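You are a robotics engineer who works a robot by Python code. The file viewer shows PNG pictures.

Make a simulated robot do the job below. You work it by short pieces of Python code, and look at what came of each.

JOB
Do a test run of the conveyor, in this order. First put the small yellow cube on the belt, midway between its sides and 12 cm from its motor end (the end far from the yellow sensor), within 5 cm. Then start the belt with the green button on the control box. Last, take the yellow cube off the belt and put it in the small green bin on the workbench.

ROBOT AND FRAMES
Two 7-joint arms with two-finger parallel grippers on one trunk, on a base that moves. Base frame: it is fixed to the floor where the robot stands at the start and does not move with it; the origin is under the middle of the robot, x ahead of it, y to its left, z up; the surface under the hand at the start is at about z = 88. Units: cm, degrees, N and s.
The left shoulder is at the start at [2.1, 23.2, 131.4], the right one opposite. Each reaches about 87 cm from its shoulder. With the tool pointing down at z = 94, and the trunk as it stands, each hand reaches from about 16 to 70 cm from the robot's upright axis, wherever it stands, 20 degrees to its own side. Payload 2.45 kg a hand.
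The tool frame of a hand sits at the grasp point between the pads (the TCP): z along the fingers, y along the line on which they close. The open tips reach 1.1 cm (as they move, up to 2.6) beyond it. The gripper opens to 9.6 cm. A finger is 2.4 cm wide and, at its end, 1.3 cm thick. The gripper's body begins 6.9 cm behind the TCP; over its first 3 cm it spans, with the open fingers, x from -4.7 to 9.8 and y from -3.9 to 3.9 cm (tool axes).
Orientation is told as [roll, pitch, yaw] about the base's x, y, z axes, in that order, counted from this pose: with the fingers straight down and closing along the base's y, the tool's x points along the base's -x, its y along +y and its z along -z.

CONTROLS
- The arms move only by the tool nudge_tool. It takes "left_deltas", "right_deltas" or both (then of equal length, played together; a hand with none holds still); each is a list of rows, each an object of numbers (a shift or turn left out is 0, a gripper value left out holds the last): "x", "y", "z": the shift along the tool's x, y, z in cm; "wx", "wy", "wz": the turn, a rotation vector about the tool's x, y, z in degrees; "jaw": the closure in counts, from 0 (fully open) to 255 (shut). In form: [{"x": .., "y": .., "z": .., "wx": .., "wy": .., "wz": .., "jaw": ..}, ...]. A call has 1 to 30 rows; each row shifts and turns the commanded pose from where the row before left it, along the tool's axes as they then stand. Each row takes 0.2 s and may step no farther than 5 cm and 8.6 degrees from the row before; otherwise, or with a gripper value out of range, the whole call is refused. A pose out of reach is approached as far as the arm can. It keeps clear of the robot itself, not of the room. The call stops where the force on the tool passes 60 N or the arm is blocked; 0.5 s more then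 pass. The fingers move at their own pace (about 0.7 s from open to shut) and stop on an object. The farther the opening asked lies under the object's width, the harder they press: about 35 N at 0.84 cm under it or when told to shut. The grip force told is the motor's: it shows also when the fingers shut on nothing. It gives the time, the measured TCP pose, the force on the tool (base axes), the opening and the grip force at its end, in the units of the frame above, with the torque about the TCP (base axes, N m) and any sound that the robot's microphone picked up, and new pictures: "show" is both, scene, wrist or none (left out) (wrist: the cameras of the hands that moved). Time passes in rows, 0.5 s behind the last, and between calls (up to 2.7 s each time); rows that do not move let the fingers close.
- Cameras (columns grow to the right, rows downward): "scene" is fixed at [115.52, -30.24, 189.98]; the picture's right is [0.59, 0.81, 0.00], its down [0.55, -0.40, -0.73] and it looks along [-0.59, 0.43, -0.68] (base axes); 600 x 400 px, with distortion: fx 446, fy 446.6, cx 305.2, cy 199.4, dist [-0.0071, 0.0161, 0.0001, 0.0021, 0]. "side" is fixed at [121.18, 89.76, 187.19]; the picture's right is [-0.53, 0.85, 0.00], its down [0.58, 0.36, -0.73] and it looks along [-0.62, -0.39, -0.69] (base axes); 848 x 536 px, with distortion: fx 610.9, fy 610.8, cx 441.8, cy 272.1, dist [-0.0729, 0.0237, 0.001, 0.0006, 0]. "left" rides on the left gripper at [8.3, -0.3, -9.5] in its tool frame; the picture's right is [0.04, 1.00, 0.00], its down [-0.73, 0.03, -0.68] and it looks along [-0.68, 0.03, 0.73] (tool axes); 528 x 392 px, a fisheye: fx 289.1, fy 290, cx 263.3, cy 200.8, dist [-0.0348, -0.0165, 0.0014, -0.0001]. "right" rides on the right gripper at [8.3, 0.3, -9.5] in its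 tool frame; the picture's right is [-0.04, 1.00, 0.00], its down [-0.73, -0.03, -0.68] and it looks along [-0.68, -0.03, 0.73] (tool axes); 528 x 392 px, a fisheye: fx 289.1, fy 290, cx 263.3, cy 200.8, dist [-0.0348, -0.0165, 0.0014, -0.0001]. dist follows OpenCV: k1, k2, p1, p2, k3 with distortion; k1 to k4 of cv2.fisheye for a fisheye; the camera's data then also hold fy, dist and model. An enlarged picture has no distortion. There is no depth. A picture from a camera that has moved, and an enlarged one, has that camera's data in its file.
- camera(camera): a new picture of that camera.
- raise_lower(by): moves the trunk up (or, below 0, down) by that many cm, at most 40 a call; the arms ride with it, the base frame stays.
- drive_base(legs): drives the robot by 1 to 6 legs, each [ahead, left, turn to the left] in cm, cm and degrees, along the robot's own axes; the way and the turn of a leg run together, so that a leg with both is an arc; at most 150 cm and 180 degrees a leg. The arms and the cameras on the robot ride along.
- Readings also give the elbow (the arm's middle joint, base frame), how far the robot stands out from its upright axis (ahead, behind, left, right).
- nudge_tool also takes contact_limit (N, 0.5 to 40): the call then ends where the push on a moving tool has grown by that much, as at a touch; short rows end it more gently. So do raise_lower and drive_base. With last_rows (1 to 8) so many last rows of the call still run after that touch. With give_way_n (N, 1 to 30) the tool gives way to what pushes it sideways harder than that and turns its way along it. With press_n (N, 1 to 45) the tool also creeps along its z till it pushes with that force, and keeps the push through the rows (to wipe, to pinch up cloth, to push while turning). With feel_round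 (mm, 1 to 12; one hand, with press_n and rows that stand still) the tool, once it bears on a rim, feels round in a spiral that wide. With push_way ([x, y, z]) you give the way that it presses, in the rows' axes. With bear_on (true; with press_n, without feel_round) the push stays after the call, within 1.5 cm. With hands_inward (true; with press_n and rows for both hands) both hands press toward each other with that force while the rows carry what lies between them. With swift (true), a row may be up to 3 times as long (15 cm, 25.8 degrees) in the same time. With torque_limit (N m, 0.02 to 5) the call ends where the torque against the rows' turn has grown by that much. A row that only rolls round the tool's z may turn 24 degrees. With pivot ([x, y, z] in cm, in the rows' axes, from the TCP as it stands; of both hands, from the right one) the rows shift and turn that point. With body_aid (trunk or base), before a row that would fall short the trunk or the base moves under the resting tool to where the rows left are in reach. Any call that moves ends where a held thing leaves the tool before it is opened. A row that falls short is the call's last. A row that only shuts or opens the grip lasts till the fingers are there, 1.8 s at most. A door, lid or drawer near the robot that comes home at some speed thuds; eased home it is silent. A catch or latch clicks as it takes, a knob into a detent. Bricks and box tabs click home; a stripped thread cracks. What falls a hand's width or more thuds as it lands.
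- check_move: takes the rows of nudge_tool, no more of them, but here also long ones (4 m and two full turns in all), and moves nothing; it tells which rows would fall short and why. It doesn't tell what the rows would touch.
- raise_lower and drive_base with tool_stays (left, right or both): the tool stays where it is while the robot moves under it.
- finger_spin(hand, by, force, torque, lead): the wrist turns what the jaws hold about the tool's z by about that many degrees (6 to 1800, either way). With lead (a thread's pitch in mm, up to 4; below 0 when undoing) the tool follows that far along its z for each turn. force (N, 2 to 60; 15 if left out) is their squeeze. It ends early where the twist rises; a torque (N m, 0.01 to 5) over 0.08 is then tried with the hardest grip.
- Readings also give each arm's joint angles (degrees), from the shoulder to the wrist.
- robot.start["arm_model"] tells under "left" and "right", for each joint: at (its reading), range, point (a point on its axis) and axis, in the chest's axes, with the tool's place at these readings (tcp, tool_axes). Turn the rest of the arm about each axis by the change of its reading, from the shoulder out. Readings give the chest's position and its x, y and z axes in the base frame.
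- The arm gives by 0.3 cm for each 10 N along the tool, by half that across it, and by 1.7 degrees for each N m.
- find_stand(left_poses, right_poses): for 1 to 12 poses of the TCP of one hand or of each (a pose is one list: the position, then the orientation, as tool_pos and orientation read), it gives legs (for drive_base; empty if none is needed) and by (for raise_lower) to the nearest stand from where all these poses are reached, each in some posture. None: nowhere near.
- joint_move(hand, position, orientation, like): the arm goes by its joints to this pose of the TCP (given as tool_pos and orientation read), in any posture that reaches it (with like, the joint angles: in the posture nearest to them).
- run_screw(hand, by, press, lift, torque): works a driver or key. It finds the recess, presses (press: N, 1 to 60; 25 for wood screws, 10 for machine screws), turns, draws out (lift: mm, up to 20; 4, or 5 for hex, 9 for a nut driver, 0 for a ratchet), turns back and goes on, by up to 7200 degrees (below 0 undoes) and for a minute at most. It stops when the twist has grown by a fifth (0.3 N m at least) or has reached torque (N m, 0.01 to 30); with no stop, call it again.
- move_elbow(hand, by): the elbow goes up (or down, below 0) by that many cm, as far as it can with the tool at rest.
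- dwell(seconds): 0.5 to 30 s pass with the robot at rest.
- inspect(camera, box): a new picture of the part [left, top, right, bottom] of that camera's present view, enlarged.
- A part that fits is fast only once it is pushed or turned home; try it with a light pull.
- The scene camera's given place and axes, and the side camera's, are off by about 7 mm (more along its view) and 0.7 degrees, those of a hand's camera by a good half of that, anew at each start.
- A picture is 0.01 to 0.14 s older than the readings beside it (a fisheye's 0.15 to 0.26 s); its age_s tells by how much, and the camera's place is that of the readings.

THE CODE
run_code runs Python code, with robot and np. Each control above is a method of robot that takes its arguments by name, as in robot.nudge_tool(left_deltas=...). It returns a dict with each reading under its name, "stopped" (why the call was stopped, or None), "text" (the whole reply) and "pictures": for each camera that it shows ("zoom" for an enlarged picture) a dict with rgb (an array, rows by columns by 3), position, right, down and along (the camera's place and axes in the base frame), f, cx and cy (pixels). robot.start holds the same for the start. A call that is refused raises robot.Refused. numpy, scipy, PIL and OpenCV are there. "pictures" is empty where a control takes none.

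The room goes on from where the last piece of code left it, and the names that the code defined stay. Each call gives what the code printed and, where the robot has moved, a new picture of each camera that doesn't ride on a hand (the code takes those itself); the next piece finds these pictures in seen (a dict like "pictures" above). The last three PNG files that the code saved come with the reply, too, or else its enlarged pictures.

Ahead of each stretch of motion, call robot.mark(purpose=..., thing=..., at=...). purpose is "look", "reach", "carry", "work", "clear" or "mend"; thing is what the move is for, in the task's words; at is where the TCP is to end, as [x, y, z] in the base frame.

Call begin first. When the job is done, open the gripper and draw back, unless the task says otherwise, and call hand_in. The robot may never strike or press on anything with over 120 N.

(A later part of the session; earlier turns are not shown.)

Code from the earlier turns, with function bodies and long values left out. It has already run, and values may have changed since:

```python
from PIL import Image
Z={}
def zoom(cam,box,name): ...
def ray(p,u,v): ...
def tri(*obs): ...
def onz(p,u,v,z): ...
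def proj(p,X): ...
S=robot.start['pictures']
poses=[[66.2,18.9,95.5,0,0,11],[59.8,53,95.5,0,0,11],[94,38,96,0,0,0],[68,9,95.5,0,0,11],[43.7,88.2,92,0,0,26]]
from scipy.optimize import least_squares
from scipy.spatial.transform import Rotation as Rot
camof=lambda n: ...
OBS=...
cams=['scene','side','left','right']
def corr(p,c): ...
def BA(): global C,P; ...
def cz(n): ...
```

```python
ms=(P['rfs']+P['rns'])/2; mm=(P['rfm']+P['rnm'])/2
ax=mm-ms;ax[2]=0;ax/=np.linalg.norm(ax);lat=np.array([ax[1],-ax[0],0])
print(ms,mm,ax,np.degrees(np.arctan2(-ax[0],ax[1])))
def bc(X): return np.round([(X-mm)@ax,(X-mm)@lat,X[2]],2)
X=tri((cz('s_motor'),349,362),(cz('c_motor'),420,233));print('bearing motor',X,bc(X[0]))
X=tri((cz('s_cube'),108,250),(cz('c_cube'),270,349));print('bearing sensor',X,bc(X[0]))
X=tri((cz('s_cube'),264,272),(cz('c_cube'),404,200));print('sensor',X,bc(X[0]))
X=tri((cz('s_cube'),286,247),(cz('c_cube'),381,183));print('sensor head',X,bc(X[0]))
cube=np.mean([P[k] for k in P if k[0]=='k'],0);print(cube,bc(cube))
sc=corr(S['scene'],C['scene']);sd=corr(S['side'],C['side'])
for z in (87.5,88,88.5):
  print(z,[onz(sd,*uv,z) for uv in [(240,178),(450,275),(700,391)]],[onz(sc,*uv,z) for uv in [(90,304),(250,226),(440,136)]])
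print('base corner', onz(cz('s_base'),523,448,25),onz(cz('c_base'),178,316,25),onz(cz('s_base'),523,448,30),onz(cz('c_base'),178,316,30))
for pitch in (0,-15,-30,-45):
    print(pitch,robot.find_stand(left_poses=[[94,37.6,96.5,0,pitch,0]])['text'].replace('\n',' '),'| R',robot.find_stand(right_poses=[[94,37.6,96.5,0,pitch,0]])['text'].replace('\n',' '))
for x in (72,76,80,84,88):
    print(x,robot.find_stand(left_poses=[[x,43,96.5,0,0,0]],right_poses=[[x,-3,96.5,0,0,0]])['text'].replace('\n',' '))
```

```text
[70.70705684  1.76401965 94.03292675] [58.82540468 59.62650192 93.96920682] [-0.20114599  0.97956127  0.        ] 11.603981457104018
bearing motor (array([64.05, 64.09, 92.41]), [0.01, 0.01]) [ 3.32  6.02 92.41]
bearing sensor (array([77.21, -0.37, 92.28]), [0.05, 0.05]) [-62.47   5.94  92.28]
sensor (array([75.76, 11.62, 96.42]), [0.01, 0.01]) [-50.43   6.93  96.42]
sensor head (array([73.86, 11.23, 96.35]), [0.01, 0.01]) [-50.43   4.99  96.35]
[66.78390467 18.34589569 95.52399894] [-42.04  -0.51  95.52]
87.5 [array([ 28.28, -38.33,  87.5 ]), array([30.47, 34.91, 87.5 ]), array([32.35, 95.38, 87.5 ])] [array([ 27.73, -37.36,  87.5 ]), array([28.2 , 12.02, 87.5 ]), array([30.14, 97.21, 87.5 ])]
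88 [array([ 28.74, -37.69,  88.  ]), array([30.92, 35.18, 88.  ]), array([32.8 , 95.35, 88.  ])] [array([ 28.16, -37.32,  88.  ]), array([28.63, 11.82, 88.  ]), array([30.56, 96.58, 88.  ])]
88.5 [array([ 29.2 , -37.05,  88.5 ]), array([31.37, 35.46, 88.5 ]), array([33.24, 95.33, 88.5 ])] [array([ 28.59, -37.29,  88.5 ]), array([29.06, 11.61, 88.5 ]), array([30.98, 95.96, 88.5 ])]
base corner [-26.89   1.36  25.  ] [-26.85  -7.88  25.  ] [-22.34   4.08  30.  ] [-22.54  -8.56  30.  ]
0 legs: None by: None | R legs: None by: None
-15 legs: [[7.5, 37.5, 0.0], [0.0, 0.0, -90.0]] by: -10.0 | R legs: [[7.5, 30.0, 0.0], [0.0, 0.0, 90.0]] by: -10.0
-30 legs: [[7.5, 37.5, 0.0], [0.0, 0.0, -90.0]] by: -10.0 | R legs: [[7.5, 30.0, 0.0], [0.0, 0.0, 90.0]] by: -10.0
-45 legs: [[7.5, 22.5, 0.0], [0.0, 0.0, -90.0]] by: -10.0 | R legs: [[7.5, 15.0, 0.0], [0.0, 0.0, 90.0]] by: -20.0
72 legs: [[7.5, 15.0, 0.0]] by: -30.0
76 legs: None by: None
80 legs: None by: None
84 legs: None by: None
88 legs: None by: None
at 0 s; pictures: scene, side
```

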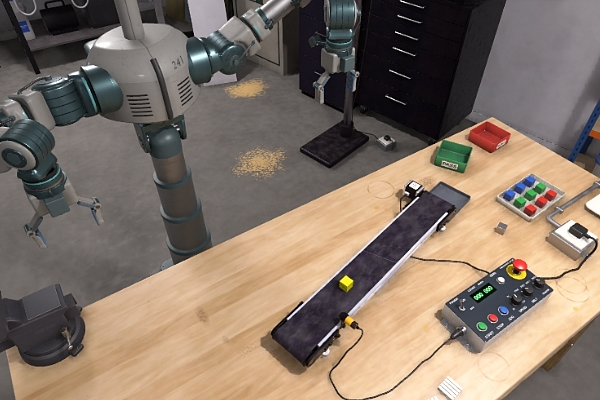

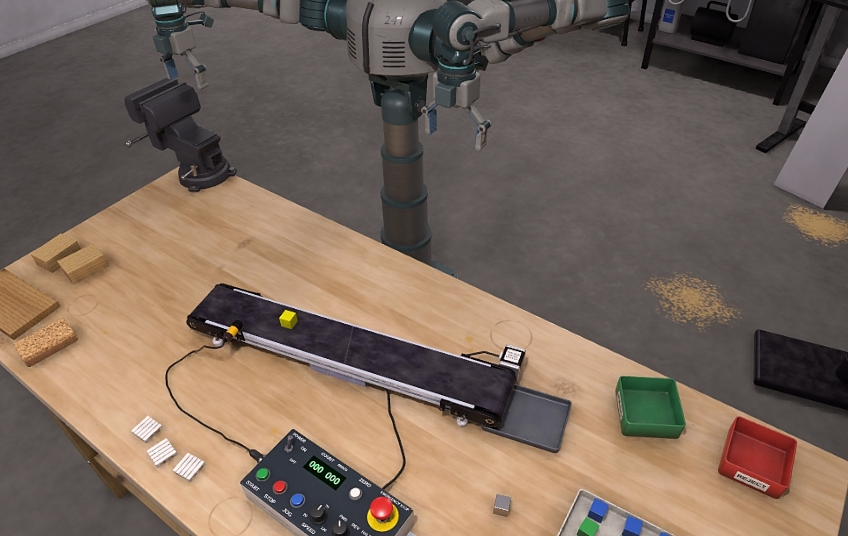

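```python
R0=np.diag([-1.,1,-1])
def Rof(o): return Rot.from_euler('xyz',o,degrees=True).as_matrix()@R0
def Oof(R): return Rot.from_matrix(R@R0.T).as_euler('xyz',degrees=True)
def Rz(a): return Rot.from_euler('z',a,degrees=True).as_matrix()
def rows_from(p0,Ra,poses):
    rows=[]
    for it in poses:
        p,R=np.array(it[0],float),it[1]
        d=Ra.T@(p-p0);w=np.degrees(Rot.from_matrix(Ra.T@R).as_rotvec())
        r=dict(x=d[0],y=d[1],z=d[2],wx=w[0],wy=w[1],wz=w[2]);r={k:float(round(v,4)) for k,v in r.items()}
        if len(it)>2 and it[2] is not None:r['jaw']=int(round(it[2]))
        rows.append(r);p0,Ra=p,R
    return rows
place=mm+ax*(5.2-12);halt=mm+ax*(-49.5);binc=np.mean([P['bin%d'%i] for i in range(4)],0)
print(place,halt,binc)
def test(bx,by,th,pitch):
    p0=Rz(th)@(np.array(robot.start['left_tool_pos'])-[0,.3,0])+[bx,by,0];Ra=Rz(th)@Rof(robot.start['left_orientation'])
    G=Rof([0,0,11.6]);B=Rof([0,pitch,0]);N=Rof([0,0,28])
    tip=np.array([94.5,37.6,93.9])-B@[0.8,0,2.6]
    L=[([*cube[:2],106],G),([*cube[:2],97.3],G),([*cube[:2],103],G),([*place[:2],103],G),([*place[:2],97.3],G),([*place[:2],106],G),
       (tip+[0,0,7],B),(tip,B),(tip+[0,0,8],B),([*halt[:2],106],G),([*halt[:2],97.3],G),([*halt[:2],106],G),([58,50,106],Rof([0,0,20])),([*binc[:2],103],N),([*binc[:2],91.4],N),([*binc[:2],108],N)]
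    r=robot.check_move(left_deltas=rows_from(p0,Ra,L));print((bx,by,th,pitch),r['text'])
for a in [(7.5,28,-45,-25),(4,30,-50,-28),(3,30,-60,-25),(7.5,32,-60,-18),(7.5,45,-90,-15),(0,35,-70,-28)]: test(*a)
for th in (-30,-45,-60):
  for bx in (0,7.5,15):
    l=Rz(th)@[10,84,110]+[bx,30,0];r=Rz(th)@[10,-84,110]+[bx,30,0];f=Rz(th)@[62,23,110]+[bx,30,0]
    print(th,bx,robot.find_stand(left_poses=[[*l,0,0,th],[*f,0,0,th]],right_poses=[[*r,0,0,th]])['text'].replace('\n',' '))
```

```text
[60.19319742 52.96548526 93.96920682] [68.78213123 11.13821884 93.96920682] [43.8828631  87.81989816 92.61541905]
(7.5, 28, -45, -25) left hand would fall short: row 8, 9, 11 (row 8: joint 1 at its end (1 is at the shoulder); short by 5.2 cm and 0.0 degrees; another posture of the arm reaches the last pose; with body_aid the robot looks for a place from which the rows are in reach)
(4, 30, -50, -28) left hand would fall short: row 8, 9, 11 (row 8: joint 1 at its end (1 is at the shoulder); short by 6.8 cm and 0.0 degrees; another posture of the arm reaches the last pose; with body_aid the robot looks for a place from which the rows are in reach)
(3, 30, -60, -25) every row is in reach
(7.5, 32, -60, -18) every row is in reach
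(7.5, 45, -90, -15) left hand would fall short: row 14, 15, 16 (row 14: the arm would meet the robot's body; short by 18.2 cm and 4.0 degrees; another posture of the arm reaches the last pose; with body_aid the robot looks for a place from which the rows are in reach)
(0, 35, -70, -28) every row is in reach
-30 0 legs: [[0.0, 30.0, 0.0], [0.0, 0.0, -30.0]] by: 0.0
-30 7.5 legs: None by: None
-30 15 legs: None by: None
-45 0 legs: [[0.0, 30.0, 0.0], [0.0, 0.0, -60.0]] by: 0.0
-45 7.5 legs: None by: None
-45 15 legs: None by: None
-60 0 legs: [[0.0, 30.0, 0.0], [0.0, 0.0, -60.0]] by: 0.0
-60 7.5 legs: None by: None
-60 15 legs: None by: None
at 0 s; pictures: scene, side
```

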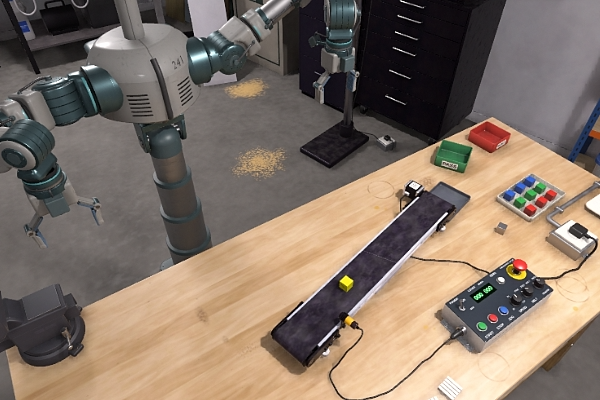

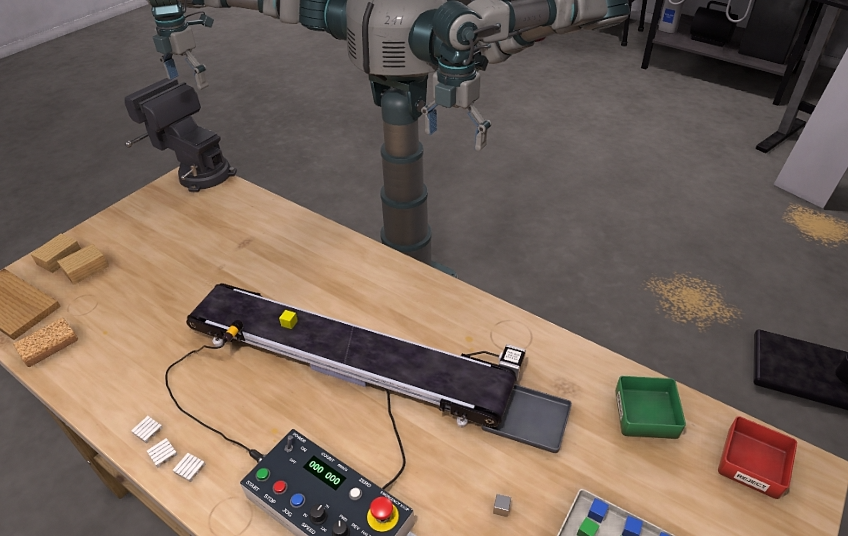

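```python
for a in [(0,30,-60,-30),(0,33,-65,-28),(0,33,-70,-25),(1,33,-70,-22),(1,35,-70,-25),(1,37,-70,-25),(2,35,-75,-20),(2,38,-75,-20),(2,35,-75,-25),(0,35,-75,-25),(2,32,-75,-22),(3,38,-80,-20),(3,35,-80,-20)]: test(*a)
print('pole',onz(sc,348,132,0),onz(sc,302,150,0),onz(sd,755,335,0))
```

```text
(0, 30, -60, -30) every row is in reach
(0, 33, -65, -28) every row is in reach
(0, 33, -70, -25) every row is in reach
(1, 33, -70, -22) every row is in reach
(1, 35, -70, -25) left hand would fall short: row 14, 15, 16 (row 14: joint 2, 5 at its end (1 is at the shoulder); short by 9.2 cm and 2.0 degrees; another posture of the arm reaches the last pose; with body_aid the robot looks for a place from which the rows are in reach)
(1, 37, -70, -25) every row is in reach
(2, 35, -75, -20) every row is in reach
(2, 38, -75, -20) every row is in reach
(2, 35, -75, -25) every row is in reach
(0, 35, -75, -25) every row is in reach
(2, 32, -75, -22) every row is in reach
(3, 38, -80, -20) every row is in reach
(3, 35, -80, -20) every row is in reach
pole [-85.59 155.12   0.  ] [-87.65 115.03   0.  ] [-85.67 112.19   0.  ]
at 0 s; pictures: scene, side
```

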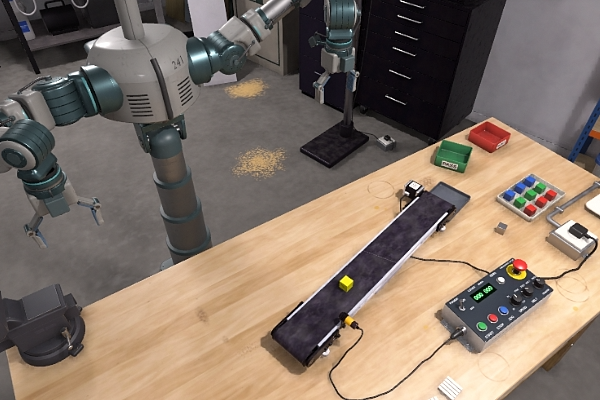

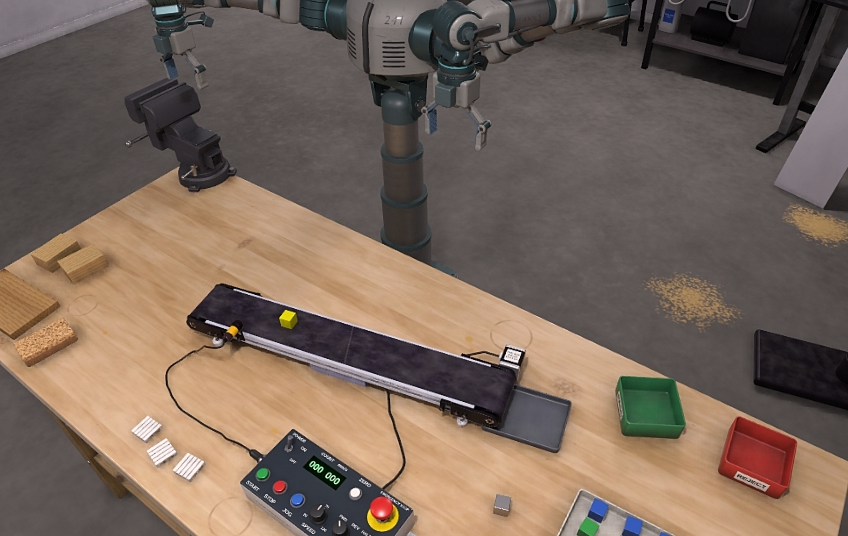

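```python
zoom('side',[105,40,255,200],'s_vice')
zoom('scene',[0,190,120,375],'c_vice')
zoom('right',[0,0,220,140],'r_vice')
```

```text
s_vice (540, 848, 3) {'position': array([121.18,  89.76, 187.19]), 'right': array([-0.5304,  0.8478,  0.    ]), 'down': array([ 0.5819,  0.3641, -0.7272]), 'along': array([-0.6165, -0.3857, -0.6864]), 'f': 1972.6, 'cx': 1289.5, 'cy': 774.4, 'age_s': 0.08}
c_vice (396, 600, 3) {'position': array([115.52, -30.24, 189.98]), 'right': array([0.5864, 0.8101, 0.    ]), 'down': array([ 0.5528, -0.4001, -0.7309]), 'along': array([-0.5921,  0.4286, -0.6824]), 'f': 953.0, 'cx': 654.8, 'cy': 20.1, 'age_s': 0.077}
r_vice (528, 528, 3) {'position': array([ 31.84, -32.61, 134.03]), 'right': array([ 4.180e-02,  9.991e-01, -8.000e-04]), 'down': array([ 0.7331, -0.0302,  0.6795]), 'along': array([ 0.6789, -0.0289, -0.7337]), 'f': 265.2, 'cx': 568.4, 'cy': 568.4, 'age_s': 0.217}
at 0 s; pictures: s_vice.png, c_vice.png, r_vice.png
```

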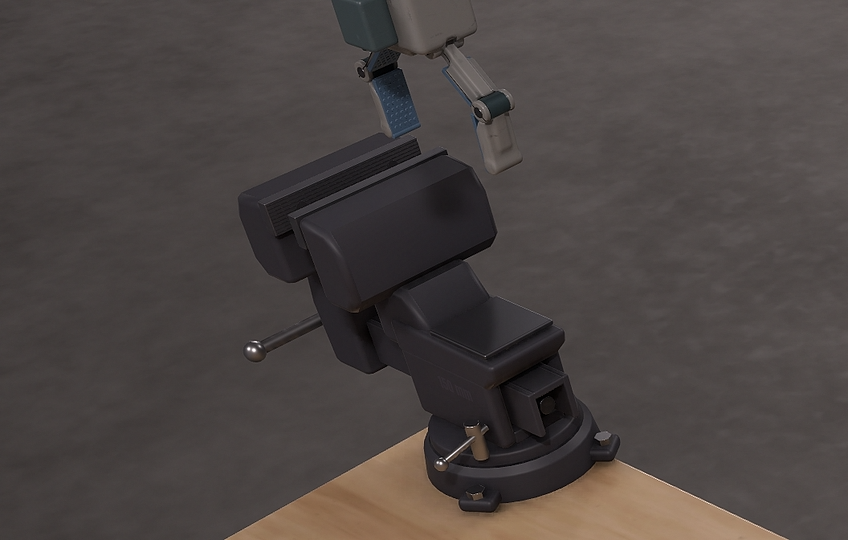

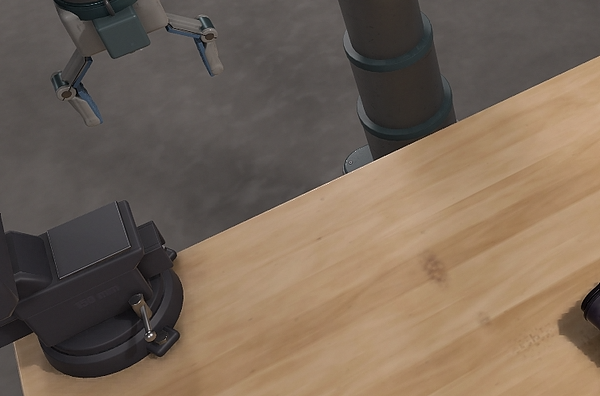

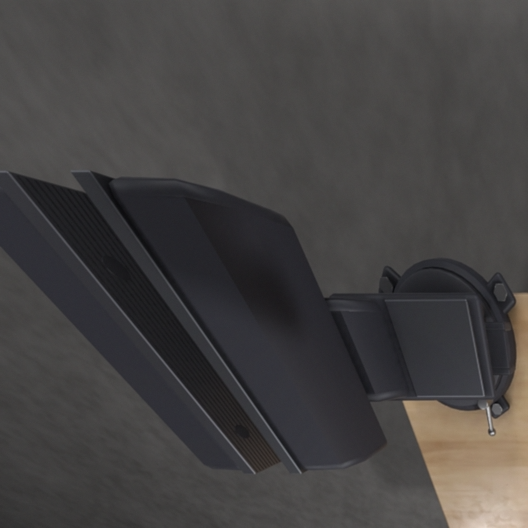

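```python
print(tri((cz('s_vice'),289,214),(cz('r_vice'),290,472)),tri((cz('s_vice'),445,150),(cz('r_vice'),72,172)))
for f in np.linspace(0,1,9):
    th=np.radians(-70*f)
    V=np.eye(2)*f if f==0 else np.array([[np.sin(th),-(1-np.cos(th))],[1-np.cos(th),np.sin(th)]])/th*f
    b=np.r_[V@[-19.1,29.1]+[0,.3],0]
    print(b.round(1),(b+Rz(-70*f)@[40,-33.2,123.4]).round(1),(b+Rz(-70*f)@[35,38,127.5]).round(1))
```

```text
(array([ 40.08, -56.87, 111.84]), [0.13, 0.13]) (array([ 25.26, -56.23, 111.65]), [0.15, 0.15])
[0.  0.3 0. ] [ 40.  -32.9 123.4] [ 35.   38.3 127.5]
[-2.1  4.1  0. ] [ 32.4 -34.8 123.4] [ 38.3  36.3 127.5]
[-3.6  8.2  0. ] [ 24.6 -35.5 123.4] [ 41.2  33.9 127.5]
[-4.5 12.4  0. ] [ 16.7 -35.  123.4] [ 43.7  31.  127.5]
[-4.7 16.8  0. ] [  9.1 -33.3 123.4] [ 45.8  27.8 127.5]
[-4.2 21.1  0. ] [  1.7 -30.5 123.4] [ 47.4  24.4 127.5]
[-3.1 25.3  0. ] [ -5.1 -26.6 123.4] [ 48.4  20.7 127.5]
[-1.3 29.3  0. ] [-11.2 -21.7 123.4] [ 48.8  16.9 127.5]
[ 1. 33.  0.] [-16.5 -16.  123.4] [ 48.7  13.1 127.5]
at 0 s; pictures: none, as the robot has not moved
```

```python
robot.mark(purpose='reach',thing='small yellow cube',at=[66.8,18.35,97.3])
st=robot.drive_base(legs=[[-19.1,29.1,-70]])
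print(st['text'])
```

```text
time_s: 3.7
left_tool_pos: [49.08, 12.62, 128.64]
left_orientation: [-0.1, 0.1, -70.4]
left_wrist_force: [-0.2, 0.1, 0.1]
left_ft_torque: [0.0, 0.0, -0.03]
left_finger_gap: 9.58
left_grip_force: 0.1
left_joint angles: [-4.7, 118.6, 19.9, 116.0, 121.5, -89.2, 32.1]
left_elbow: [53.1, 44.4, 148.36]
right_tool_pos: [-16.28, -16.1, 124.41]
right_orientation: [0.0, 0.2, -70.5]
right_wrist_force: [-0.2, 0.4, 0.7]
right_ft_torque: [-0.04, -0.03, 0.05]
right_finger_gap: 9.62
right_grip_force: 0.0
right_joint angles: [105.6, 67.3, -84.0, 113.5, -76.1, 105.9, -131.4]
right_elbow: [-43.55, -1.9, 135.98]
trunk travel left (down, up): [-48.1, 8.6]
robot x, y, heading: [1.17, 32.98, -70.5]
stands out: [45.4, 28.9, 61.1, 60.8]
chest position: [1.45, 32.43, 131.29]
chest axes: [[0.3352, -0.9421, -0.0063], [0.9421, 0.3352, -0.0003], [0.0023, -0.0058, 1.0]]
cut short: leg 1
at 4 s; pictures: scene, side
```

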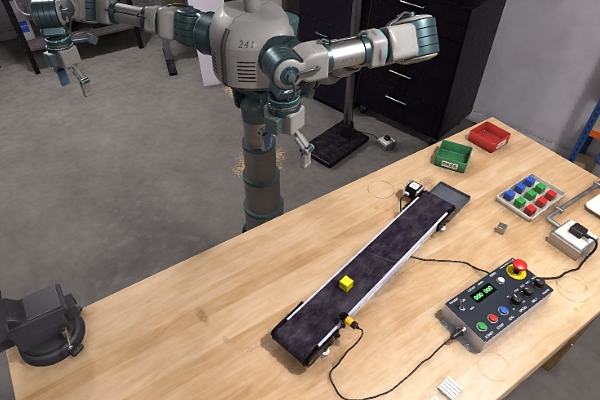

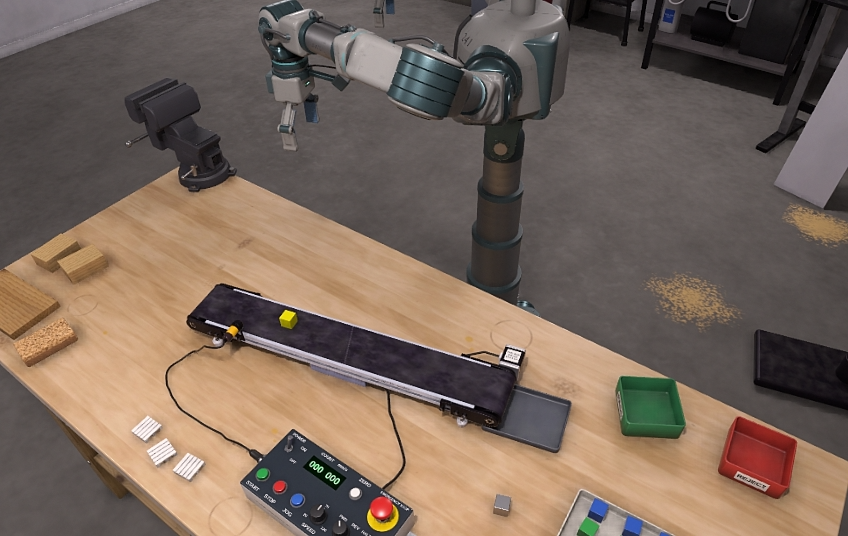

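```python
print(st['stopped'])
from scipy.spatial.transform import Slerp
def cur(s=None):
    s=s or st
    return np.array(s['left_tool_pos'],float),Rof(s['left_orientation'])
def jaw_of(g): return 255*(1-g/9.6)
def bez(ctrl,Ra,Rb,n,j0=None,j1=None,rot_span=(0,1),jspan=(0,0.8),ease=True):
    ctrl=np.array(ctrl,float);T=np.linspace(0,1,400);Q=np.repeat(ctrl[None],400,0)
    while Q.shape[1]>1: Q=Q[:,:-1]*(1-T)[:,None,None]+Q[:,1:]*T[:,None,None]
    Q=Q[:,0];s=np.r_[0,np.cumsum(np.linalg.norm(np.diff(Q,axis=0),axis=1))];s/=s[-1]
    t=(np.arange(n)+.5)/n;w=np.minimum(1,np.minimum(t,1-t)/0.22+0.12) if ease else np.ones(n);u=np.cumsum(w)/w.sum()
    sl=Slerp([0,1],Rot.from_matrix([Ra,Rb]));out=[]
    for a in u:
        p=[np.interp(a,s,Q[:,k]) for k in range(3)]
        R=sl(np.clip((a-rot_span[0])/(rot_span[1]-rot_span[0]),0,1)).as_matrix()
        j=None if j1 is None else j0+(j1-j0)*np.clip((a-jspan[0])/(jspan[1]-jspan[0]),0,1)
        out.append((np.array(p),R,j))
    return out
def maxstep(rows): return max(np.linalg.norm([r['x'],r['y'],r['z']]) for r in rows),max(np.linalg.norm([r['wx'],r['wy'],r['wz']]) for r in rows)
def brief(s): print({k:s.get(k) for k in ['stopped','time_s','left_tool_pos','left_orientation','left_wrist_force','left_finger_gap','left_grip_force','left_joint angles','left_elbow']}); print([l for l in s['text'].split('\n') if not l.startswith(('left_','right_','time_s','chest axes','stands'))])
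p0,Ra=cur()
for gy in (11.6,-78.4):
  for pitch in (-20,-24,-28):
    G=Rof([0,0,gy]);G2=Rof([0,0,11.6]);B=Rof([0,pitch,0]);N=Rof([0,0,28])
    tip=np.array([94.5,37.6,93.9])-B@[0.8,0,2.6]
    L=[([*cube[:2],106],G),([*cube[:2],97.3],G),([*cube[:2],103],G),([*place[:2],103],G),([*place[:2],97.3],G),([*place[:2],106],G),
       (tip+[0,0,6],B),(tip,B),(tip+[0,0,6],B),([*halt[:2],106],G2),([*halt[:2],97.3],G2),([*halt[:2],106],G2),([58,50,106],Rof([0,0,20])),([*binc[:2],103],N),([*binc[:2],91.4],N),([*binc[:2],108],N)]
    print(gy,pitch,robot.check_move(left_deltas=rows_from(p0,Ra,L))['text'])
p=robot.camera(camera='left')['pictures']['left'];Z['left1']=p
Image.fromarray(p['rgb']).resize((1056,784)).save('left1.png')
u,v=proj(cz('left1'),cube)[0];print(u,v)
zoom('left',[int(u-35),max(0,int(v-35)),int(u+35),int(v+35)],'l1_cube')
print({k:proj(cz('l1_cube'),P[k])[0].round() for k in P if k[0]=='k'})
```

```text
None
11.6 -20 left hand would fall short: row 14, 15, 16 (row 14: joint 2, 5 at its end (1 is at the shoulder); short by 12.5 cm and 3.0 degrees; another posture of the arm reaches the last pose; with body_aid the robot looks for a place from which the rows are in reach)
11.6 -24 every row is in reach
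11.6 -28 every row is in reach
-78.4 -20 every row is in reach
-78.4 -24 every row is in reach
-78.4 -28 every row is in reach
384.3647732039085 59.22726290226137
l1_cube (528, 528, 3) {'position': array([ 45.89,  20.16, 138.22]), 'right': array([ 9.269e-01,  3.752e-01, -3.000e-04]), 'down': array([ 0.2764, -0.6822,  0.677 ]), 'along': array([ 0.2538, -0.6276, -0.7361]), 'f': 1215.0, 'cx': -382.2, 'cy': 1016.9, 'age_s': 0.205}
{'k--': array([182., 355.]), 'k-+': array([224., 264.]), 'k++': array([300., 281.]), 'k+-': array([256., 371.]), 'kb+-': array([227., 349.]), 'kb-+': array([194., 248.]), 'kb++': array([268., 264.]), 'kb--': array([156., 332.])}
at 4 s; pictures: scene, side, left1.png, l1_cube.png
```

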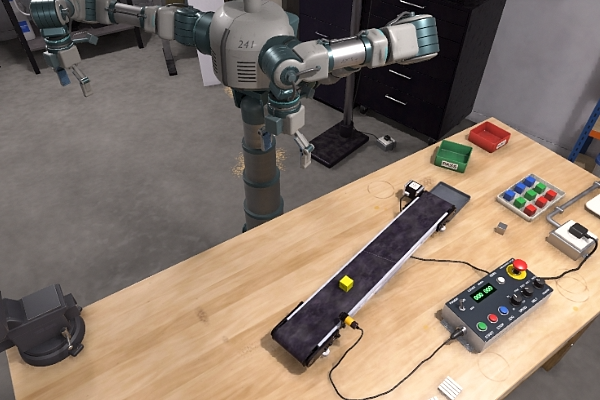

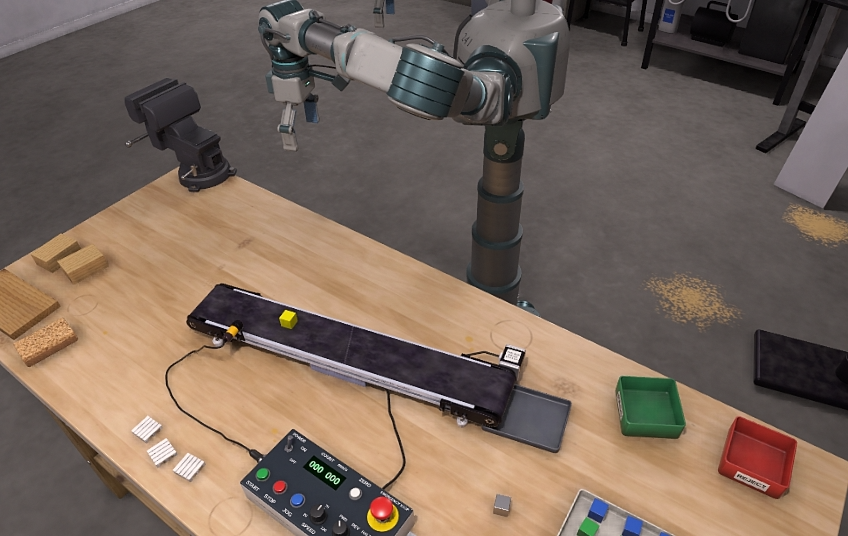

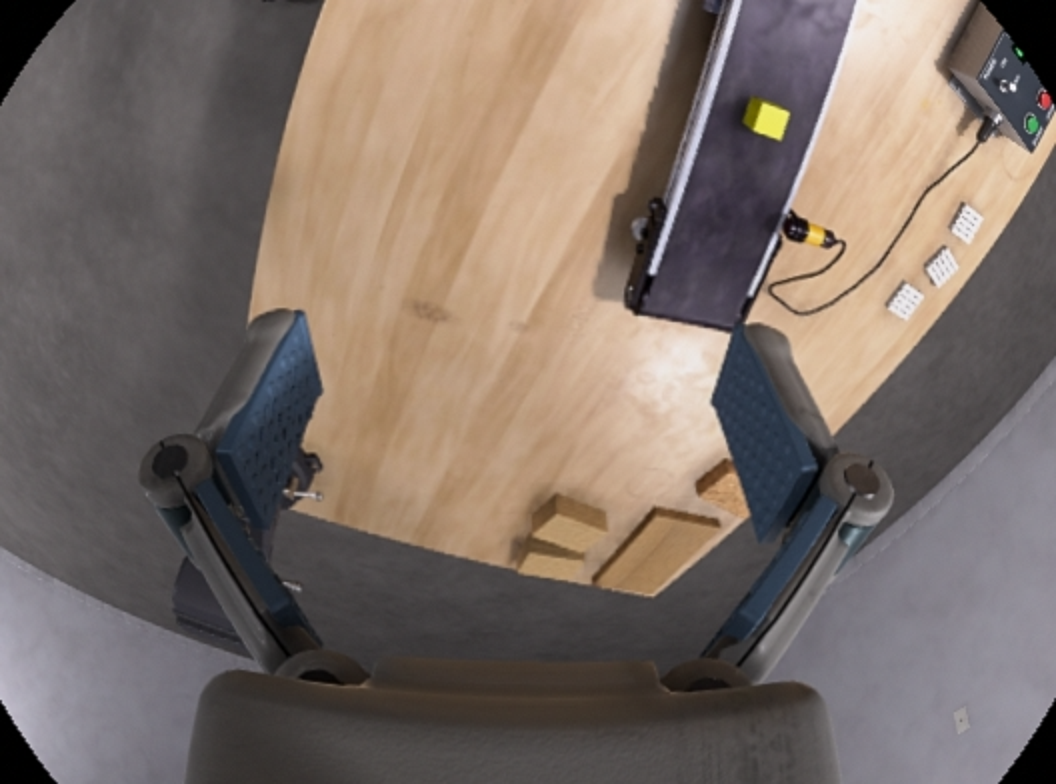

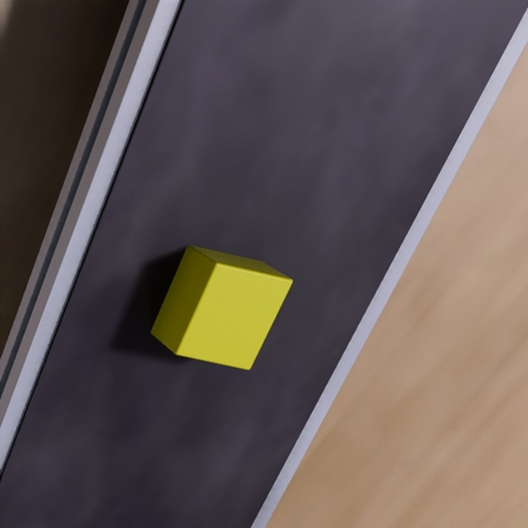

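```python
for k,uv in {'k--':(176,354),'k-+':(217,263),'k++':(294,280),'k+-':(250,370),'kb-+':(188,246),'kb--':(151,332)}.items(): OBS[k].append(('l1_cube',*uv))
import io,contextlib
with contextlib.redirect_stdout(io.StringIO()): BA()
cube=np.mean([P[k] for k in P if k[0]=='k'],0);print(cube,P['green'],C['left'].round(2))
G=Rof([0,0,-78.4])
p0,Ra=cur()
tgt=np.array([*cube[:2],104])
path=bez([p0,[*cube[:2],116],tgt],Ra,G,11,0,jaw_of(5.5),rot_span=(0,.85))
rows=rows_from(p0,Ra,path);print(maxstep(rows))
robot.mark(purpose='reach',thing='small yellow cube',at=[float(cube[0]),float(cube[1]),97.3])
st=robot.nudge_tool(left_deltas=rows,show='wrist');brief(st)
cmd=(tgt,G)
Z['left2']=st['pictures']['left'];Image.fromarray(Z['left2']['rgb']).resize((1056,784)).save('left2.png')
u,v=proj(cz('left2'),cube)[0]
zoom('left',[int(u-80),max(0,int(v-80)),int(u+80),int(v+80)],'l2_cube')
print({k:proj(cz('l2_cube'),P[k])[0].round() for k in P if k[0]=='k'})
```

```text
[66.686613   18.43645968 95.50718763] [94.44424582 37.70056719 94.27806068] [ 0.1   0.03  0.12  0.05 -0.13 -0.02]
(np.float64(3.504897482095589), np.float64(1.0306622579681473))
{'stopped': None, 'time_s': 6.9, 'left_tool_pos': [66.68, 18.62, 104.25], 'left_orientation': [0.2, 0.0, -78.3], 'left_wrist_force': [0.0, 0.3, 0.1], 'left_finger_gap': 5.57, 'left_grip_force': 0.1, 'left_joint angles': [11.4, 95.7, -26.9, 99.5, 92.7, -73.6, -0.7], 'left_elbow': [56.64, 47.67, 133.98]}
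["left joints allow a turn about the tool's z of: [170.0, -170.0]", 'trunk travel left (down, up): [-48.1, 8.6]', 'robot x, y, heading: [1.19, 32.98, -70.5]', 'chest position: [1.38, 32.37, 131.33]']
l2_cube (528, 528, 3) {'position': array([ 64.7 ,  26.49, 113.84]), 'right': array([0.9702, 0.242 , 0.0045]), 'down': array([ 0.1747, -0.7132,  0.6789]), 'along': array([ 0.1674, -0.6579, -0.7343]), 'f': 778.6, 'cx': 275.3, 'cy': 564.8, 'age_s': 0.192}
{'k--': array([216., 372.]), 'k-+': array([215., 272.]), 'k++': array([326., 276.]), 'k+-': array([317., 376.]), 'kb+-': array([313., 330.]), 'kb-+': array([221., 232.]), 'kb++': array([321., 236.]), 'kb--': array([220., 325.])}
at 7 s; pictures: scene, side, left2.png, l2_cube.png
```

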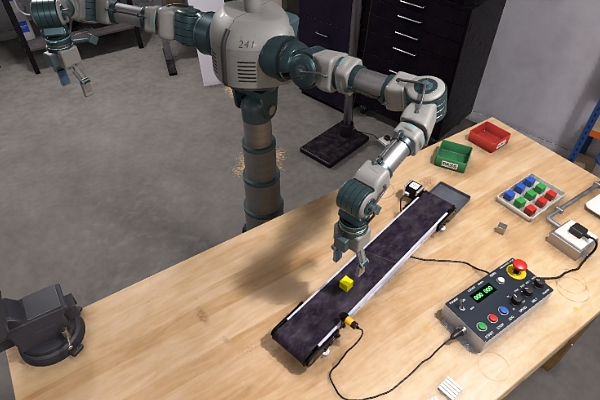

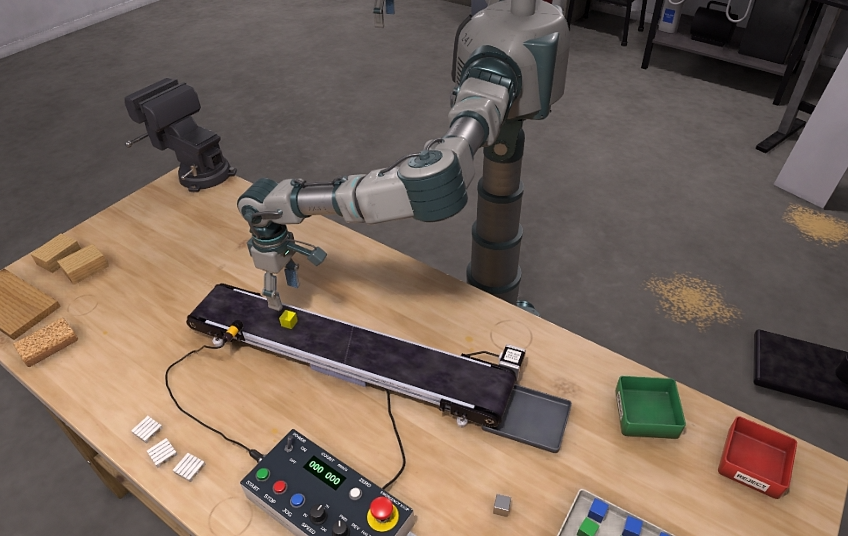

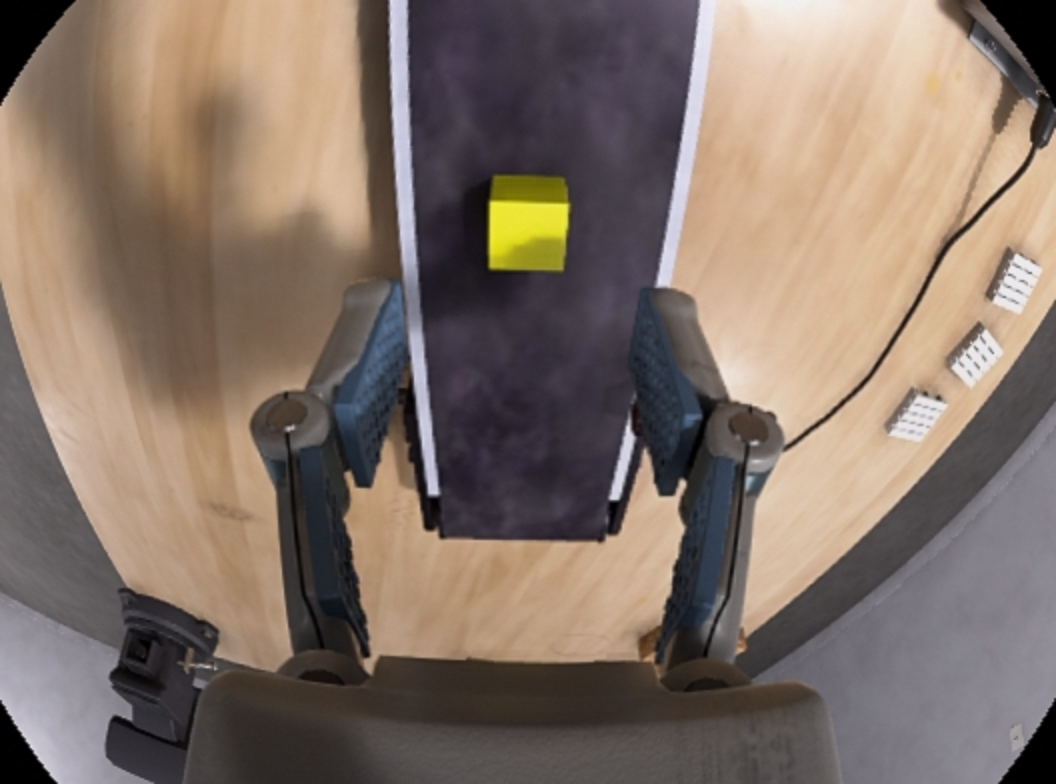

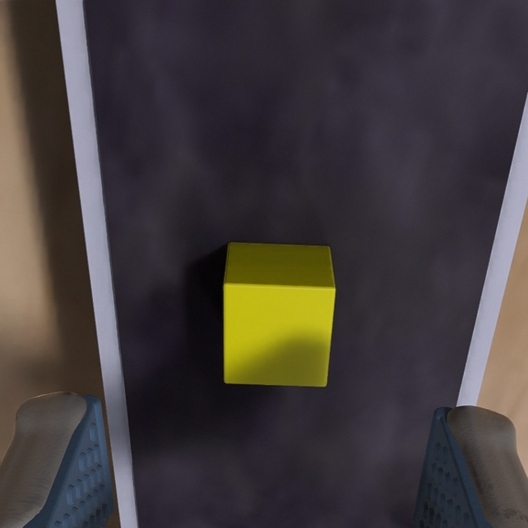

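```python
for k,uv in {'k--':(224,383),'k-+':(223,283),'k++':(335,287),'k+-':(327,387),'kb-+':(228,242),'kb++':(330,246)}.items(): OBS[k].append(('l2_cube',*uv))
with contextlib.redirect_stdout(io.StringIO()): BA()
cube=np.mean([P[k] for k in P if k[0]=='k'],0);print(cube,P['green'],C['left'].round(2))
beltz=cube[2]-1.25
assert 93.7<beltz<94.7
gz=beltz+3.0
p0,Ra=cur()
tgt=np.array([*cube[:2],gz])
path=bez([p0,tgt],Ra,G,5)
rows=rows_from(p0,Ra,path)+[{'jaw':int(jaw_of(1.9))}]
st=robot.nudge_tool(left_deltas=rows,show='wrist');brief(st)
Z['left3']=st['pictures']['left'];Image.fromarray(Z['left3']['rgb']).resize((1056,784)).save('left3.png')
zoom('scene',[311,246,381,302],'c_grip')
```

```text
[66.69469917 18.31435709 95.65011237] [94.54638026 37.52964021 94.63229119] [-0.2  -0.12 -0.01 -0.3   0.04  0.31]
{'stopped': None, 'time_s': 9.2, 'left_tool_pos': [66.65, 18.21, 97.59], 'left_orientation': [-0.4, -0.1, -78.4], 'left_wrist_force': [0.3, -1.0, 0.3], 'left_finger_gap': 2.51, 'left_grip_force': 20.8, 'left_joint angles': [9.3, 87.2, -28.0, 95.2, 85.8, -71.4, -1.2], 'left_elbow': [57.12, 47.12, 128.96]}
["left joints allow a turn about the tool's z of: [170.0, -170.0]", 'trunk travel left (down, up): [-48.1, 8.6]', 'robot x, y, heading: [1.19, 32.98, -70.5]', 'chest position: [1.39, 32.36, 131.33]']
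c_grip (396, 600, 3) {'position': array([115.52, -30.24, 189.98]), 'right': array([0.5864, 0.8101, 0.    ]), 'down': array([ 0.5528, -0.4001, -0.7309]), 'along': array([-0.5921,  0.4286, -0.6824]), 'f': 3156.1, 'cx': 11.5, 'cy': -329.5, 'age_s': 0.059}
at 9 s; pictures: scene, side, left3.png, c_grip.png
```

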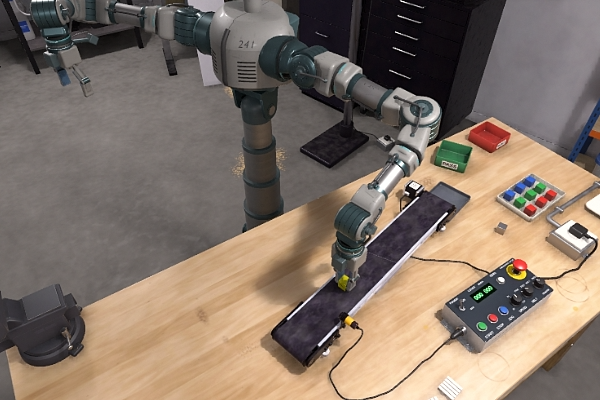

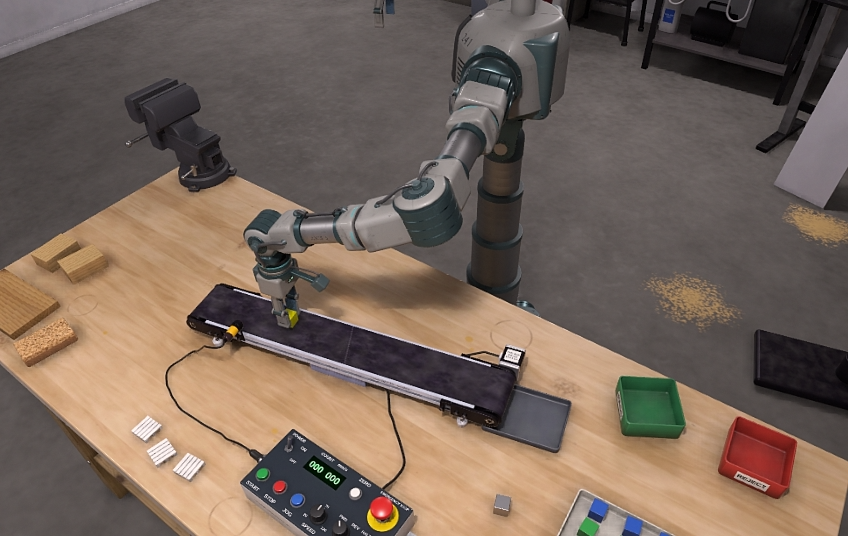

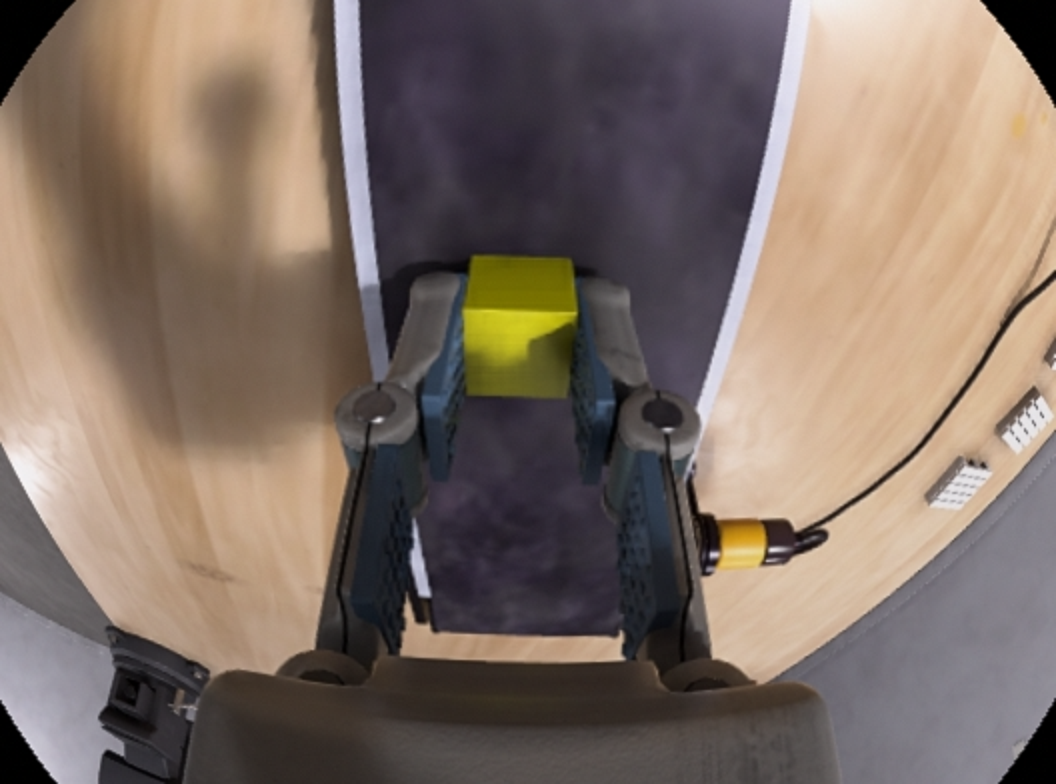

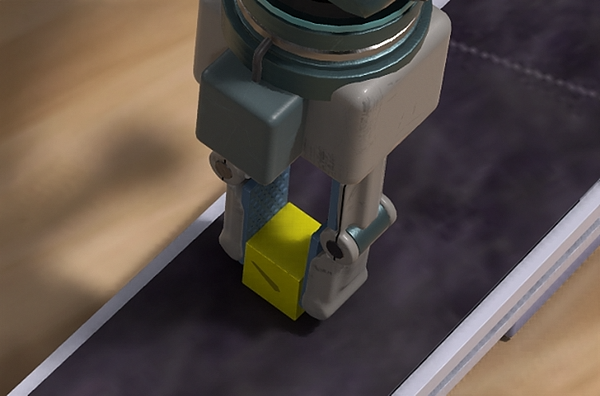

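```python
ms=(P['rfs']+P['rns'])/2; mm=(P['rfm']+P['rnm'])/2
ax=mm-ms;ax[2]=0;ax/=np.linalg.norm(ax);lat=np.array([ax[1],-ax[0],0])
place=mm+ax*(5.1-12);print(ms,mm,place)
p0,Ra=cur()
tgt=np.array([*place[:2],97.45])
path=bez([p0,p0+[0,0,9],(p0+tgt)/2+[0,0,5],tgt+[0,0,10],tgt+[0,0,1.0]],Ra,G,13)+[(tgt+[0,0,.35],G),(tgt,G)]
rows=rows_from(p0,Ra,path);print(maxstep(rows))
robot.mark(purpose='carry',thing='small yellow cube',at=[float(a) for a in tgt])
st=robot.nudge_tool(left_deltas=rows,show='wrist');brief(st)
Z['left4']=st['pictures']['left'];Image.fromarray(Z['left4']['rgb']).resize((1056,784)).save('left4.png')
zoom('side',[400,330,530,440],'s_place')
```

```text
[70.56714527  1.70819212 94.07288231] [58.86680011 59.66084641 94.27582166] [60.23232246 52.89731562 94.27582166]
(np.float64(3.765214291378381), np.float64(0.03793257175568248))
{'stopped': None, 'time_s': 12.5, 'left_tool_pos': [60.37, 52.97, 97.59], 'left_orientation': [0.3, 0.1, -78.4], 'left_wrist_force': [2.1, 0.7, 7.1], 'left_finger_gap': 2.51, 'left_grip_force': 20.2, 'left_joint angles': [34.4, 128.6, -104.7, 113.9, 112.3, -24.0, -42.2], 'left_elbow': [46.77, 59.14, 146.56]}
["left joints allow a turn about the tool's z of: [130.0, -250.0]", 'trunk travel left (down, up): [-48.1, 8.6]', 'robot x, y, heading: [1.19, 32.99, -70.5]', 'chest position: [1.34, 32.41, 131.12]']
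s_place (540, 848, 3) {'position': array([121.18,  89.76, 187.19]), 'right': array([-0.5304,  0.8478,  0.    ]), 'down': array([ 0.5819,  0.3641, -0.7272]), 'along': array([-0.6165, -0.3857, -0.6864]), 'f': 2972.3, 'cx': 310.3, 'cy': -282.1, 'age_s': 0.086}
at 13 s; pictures: scene, side, left4.png, s_place.png
```

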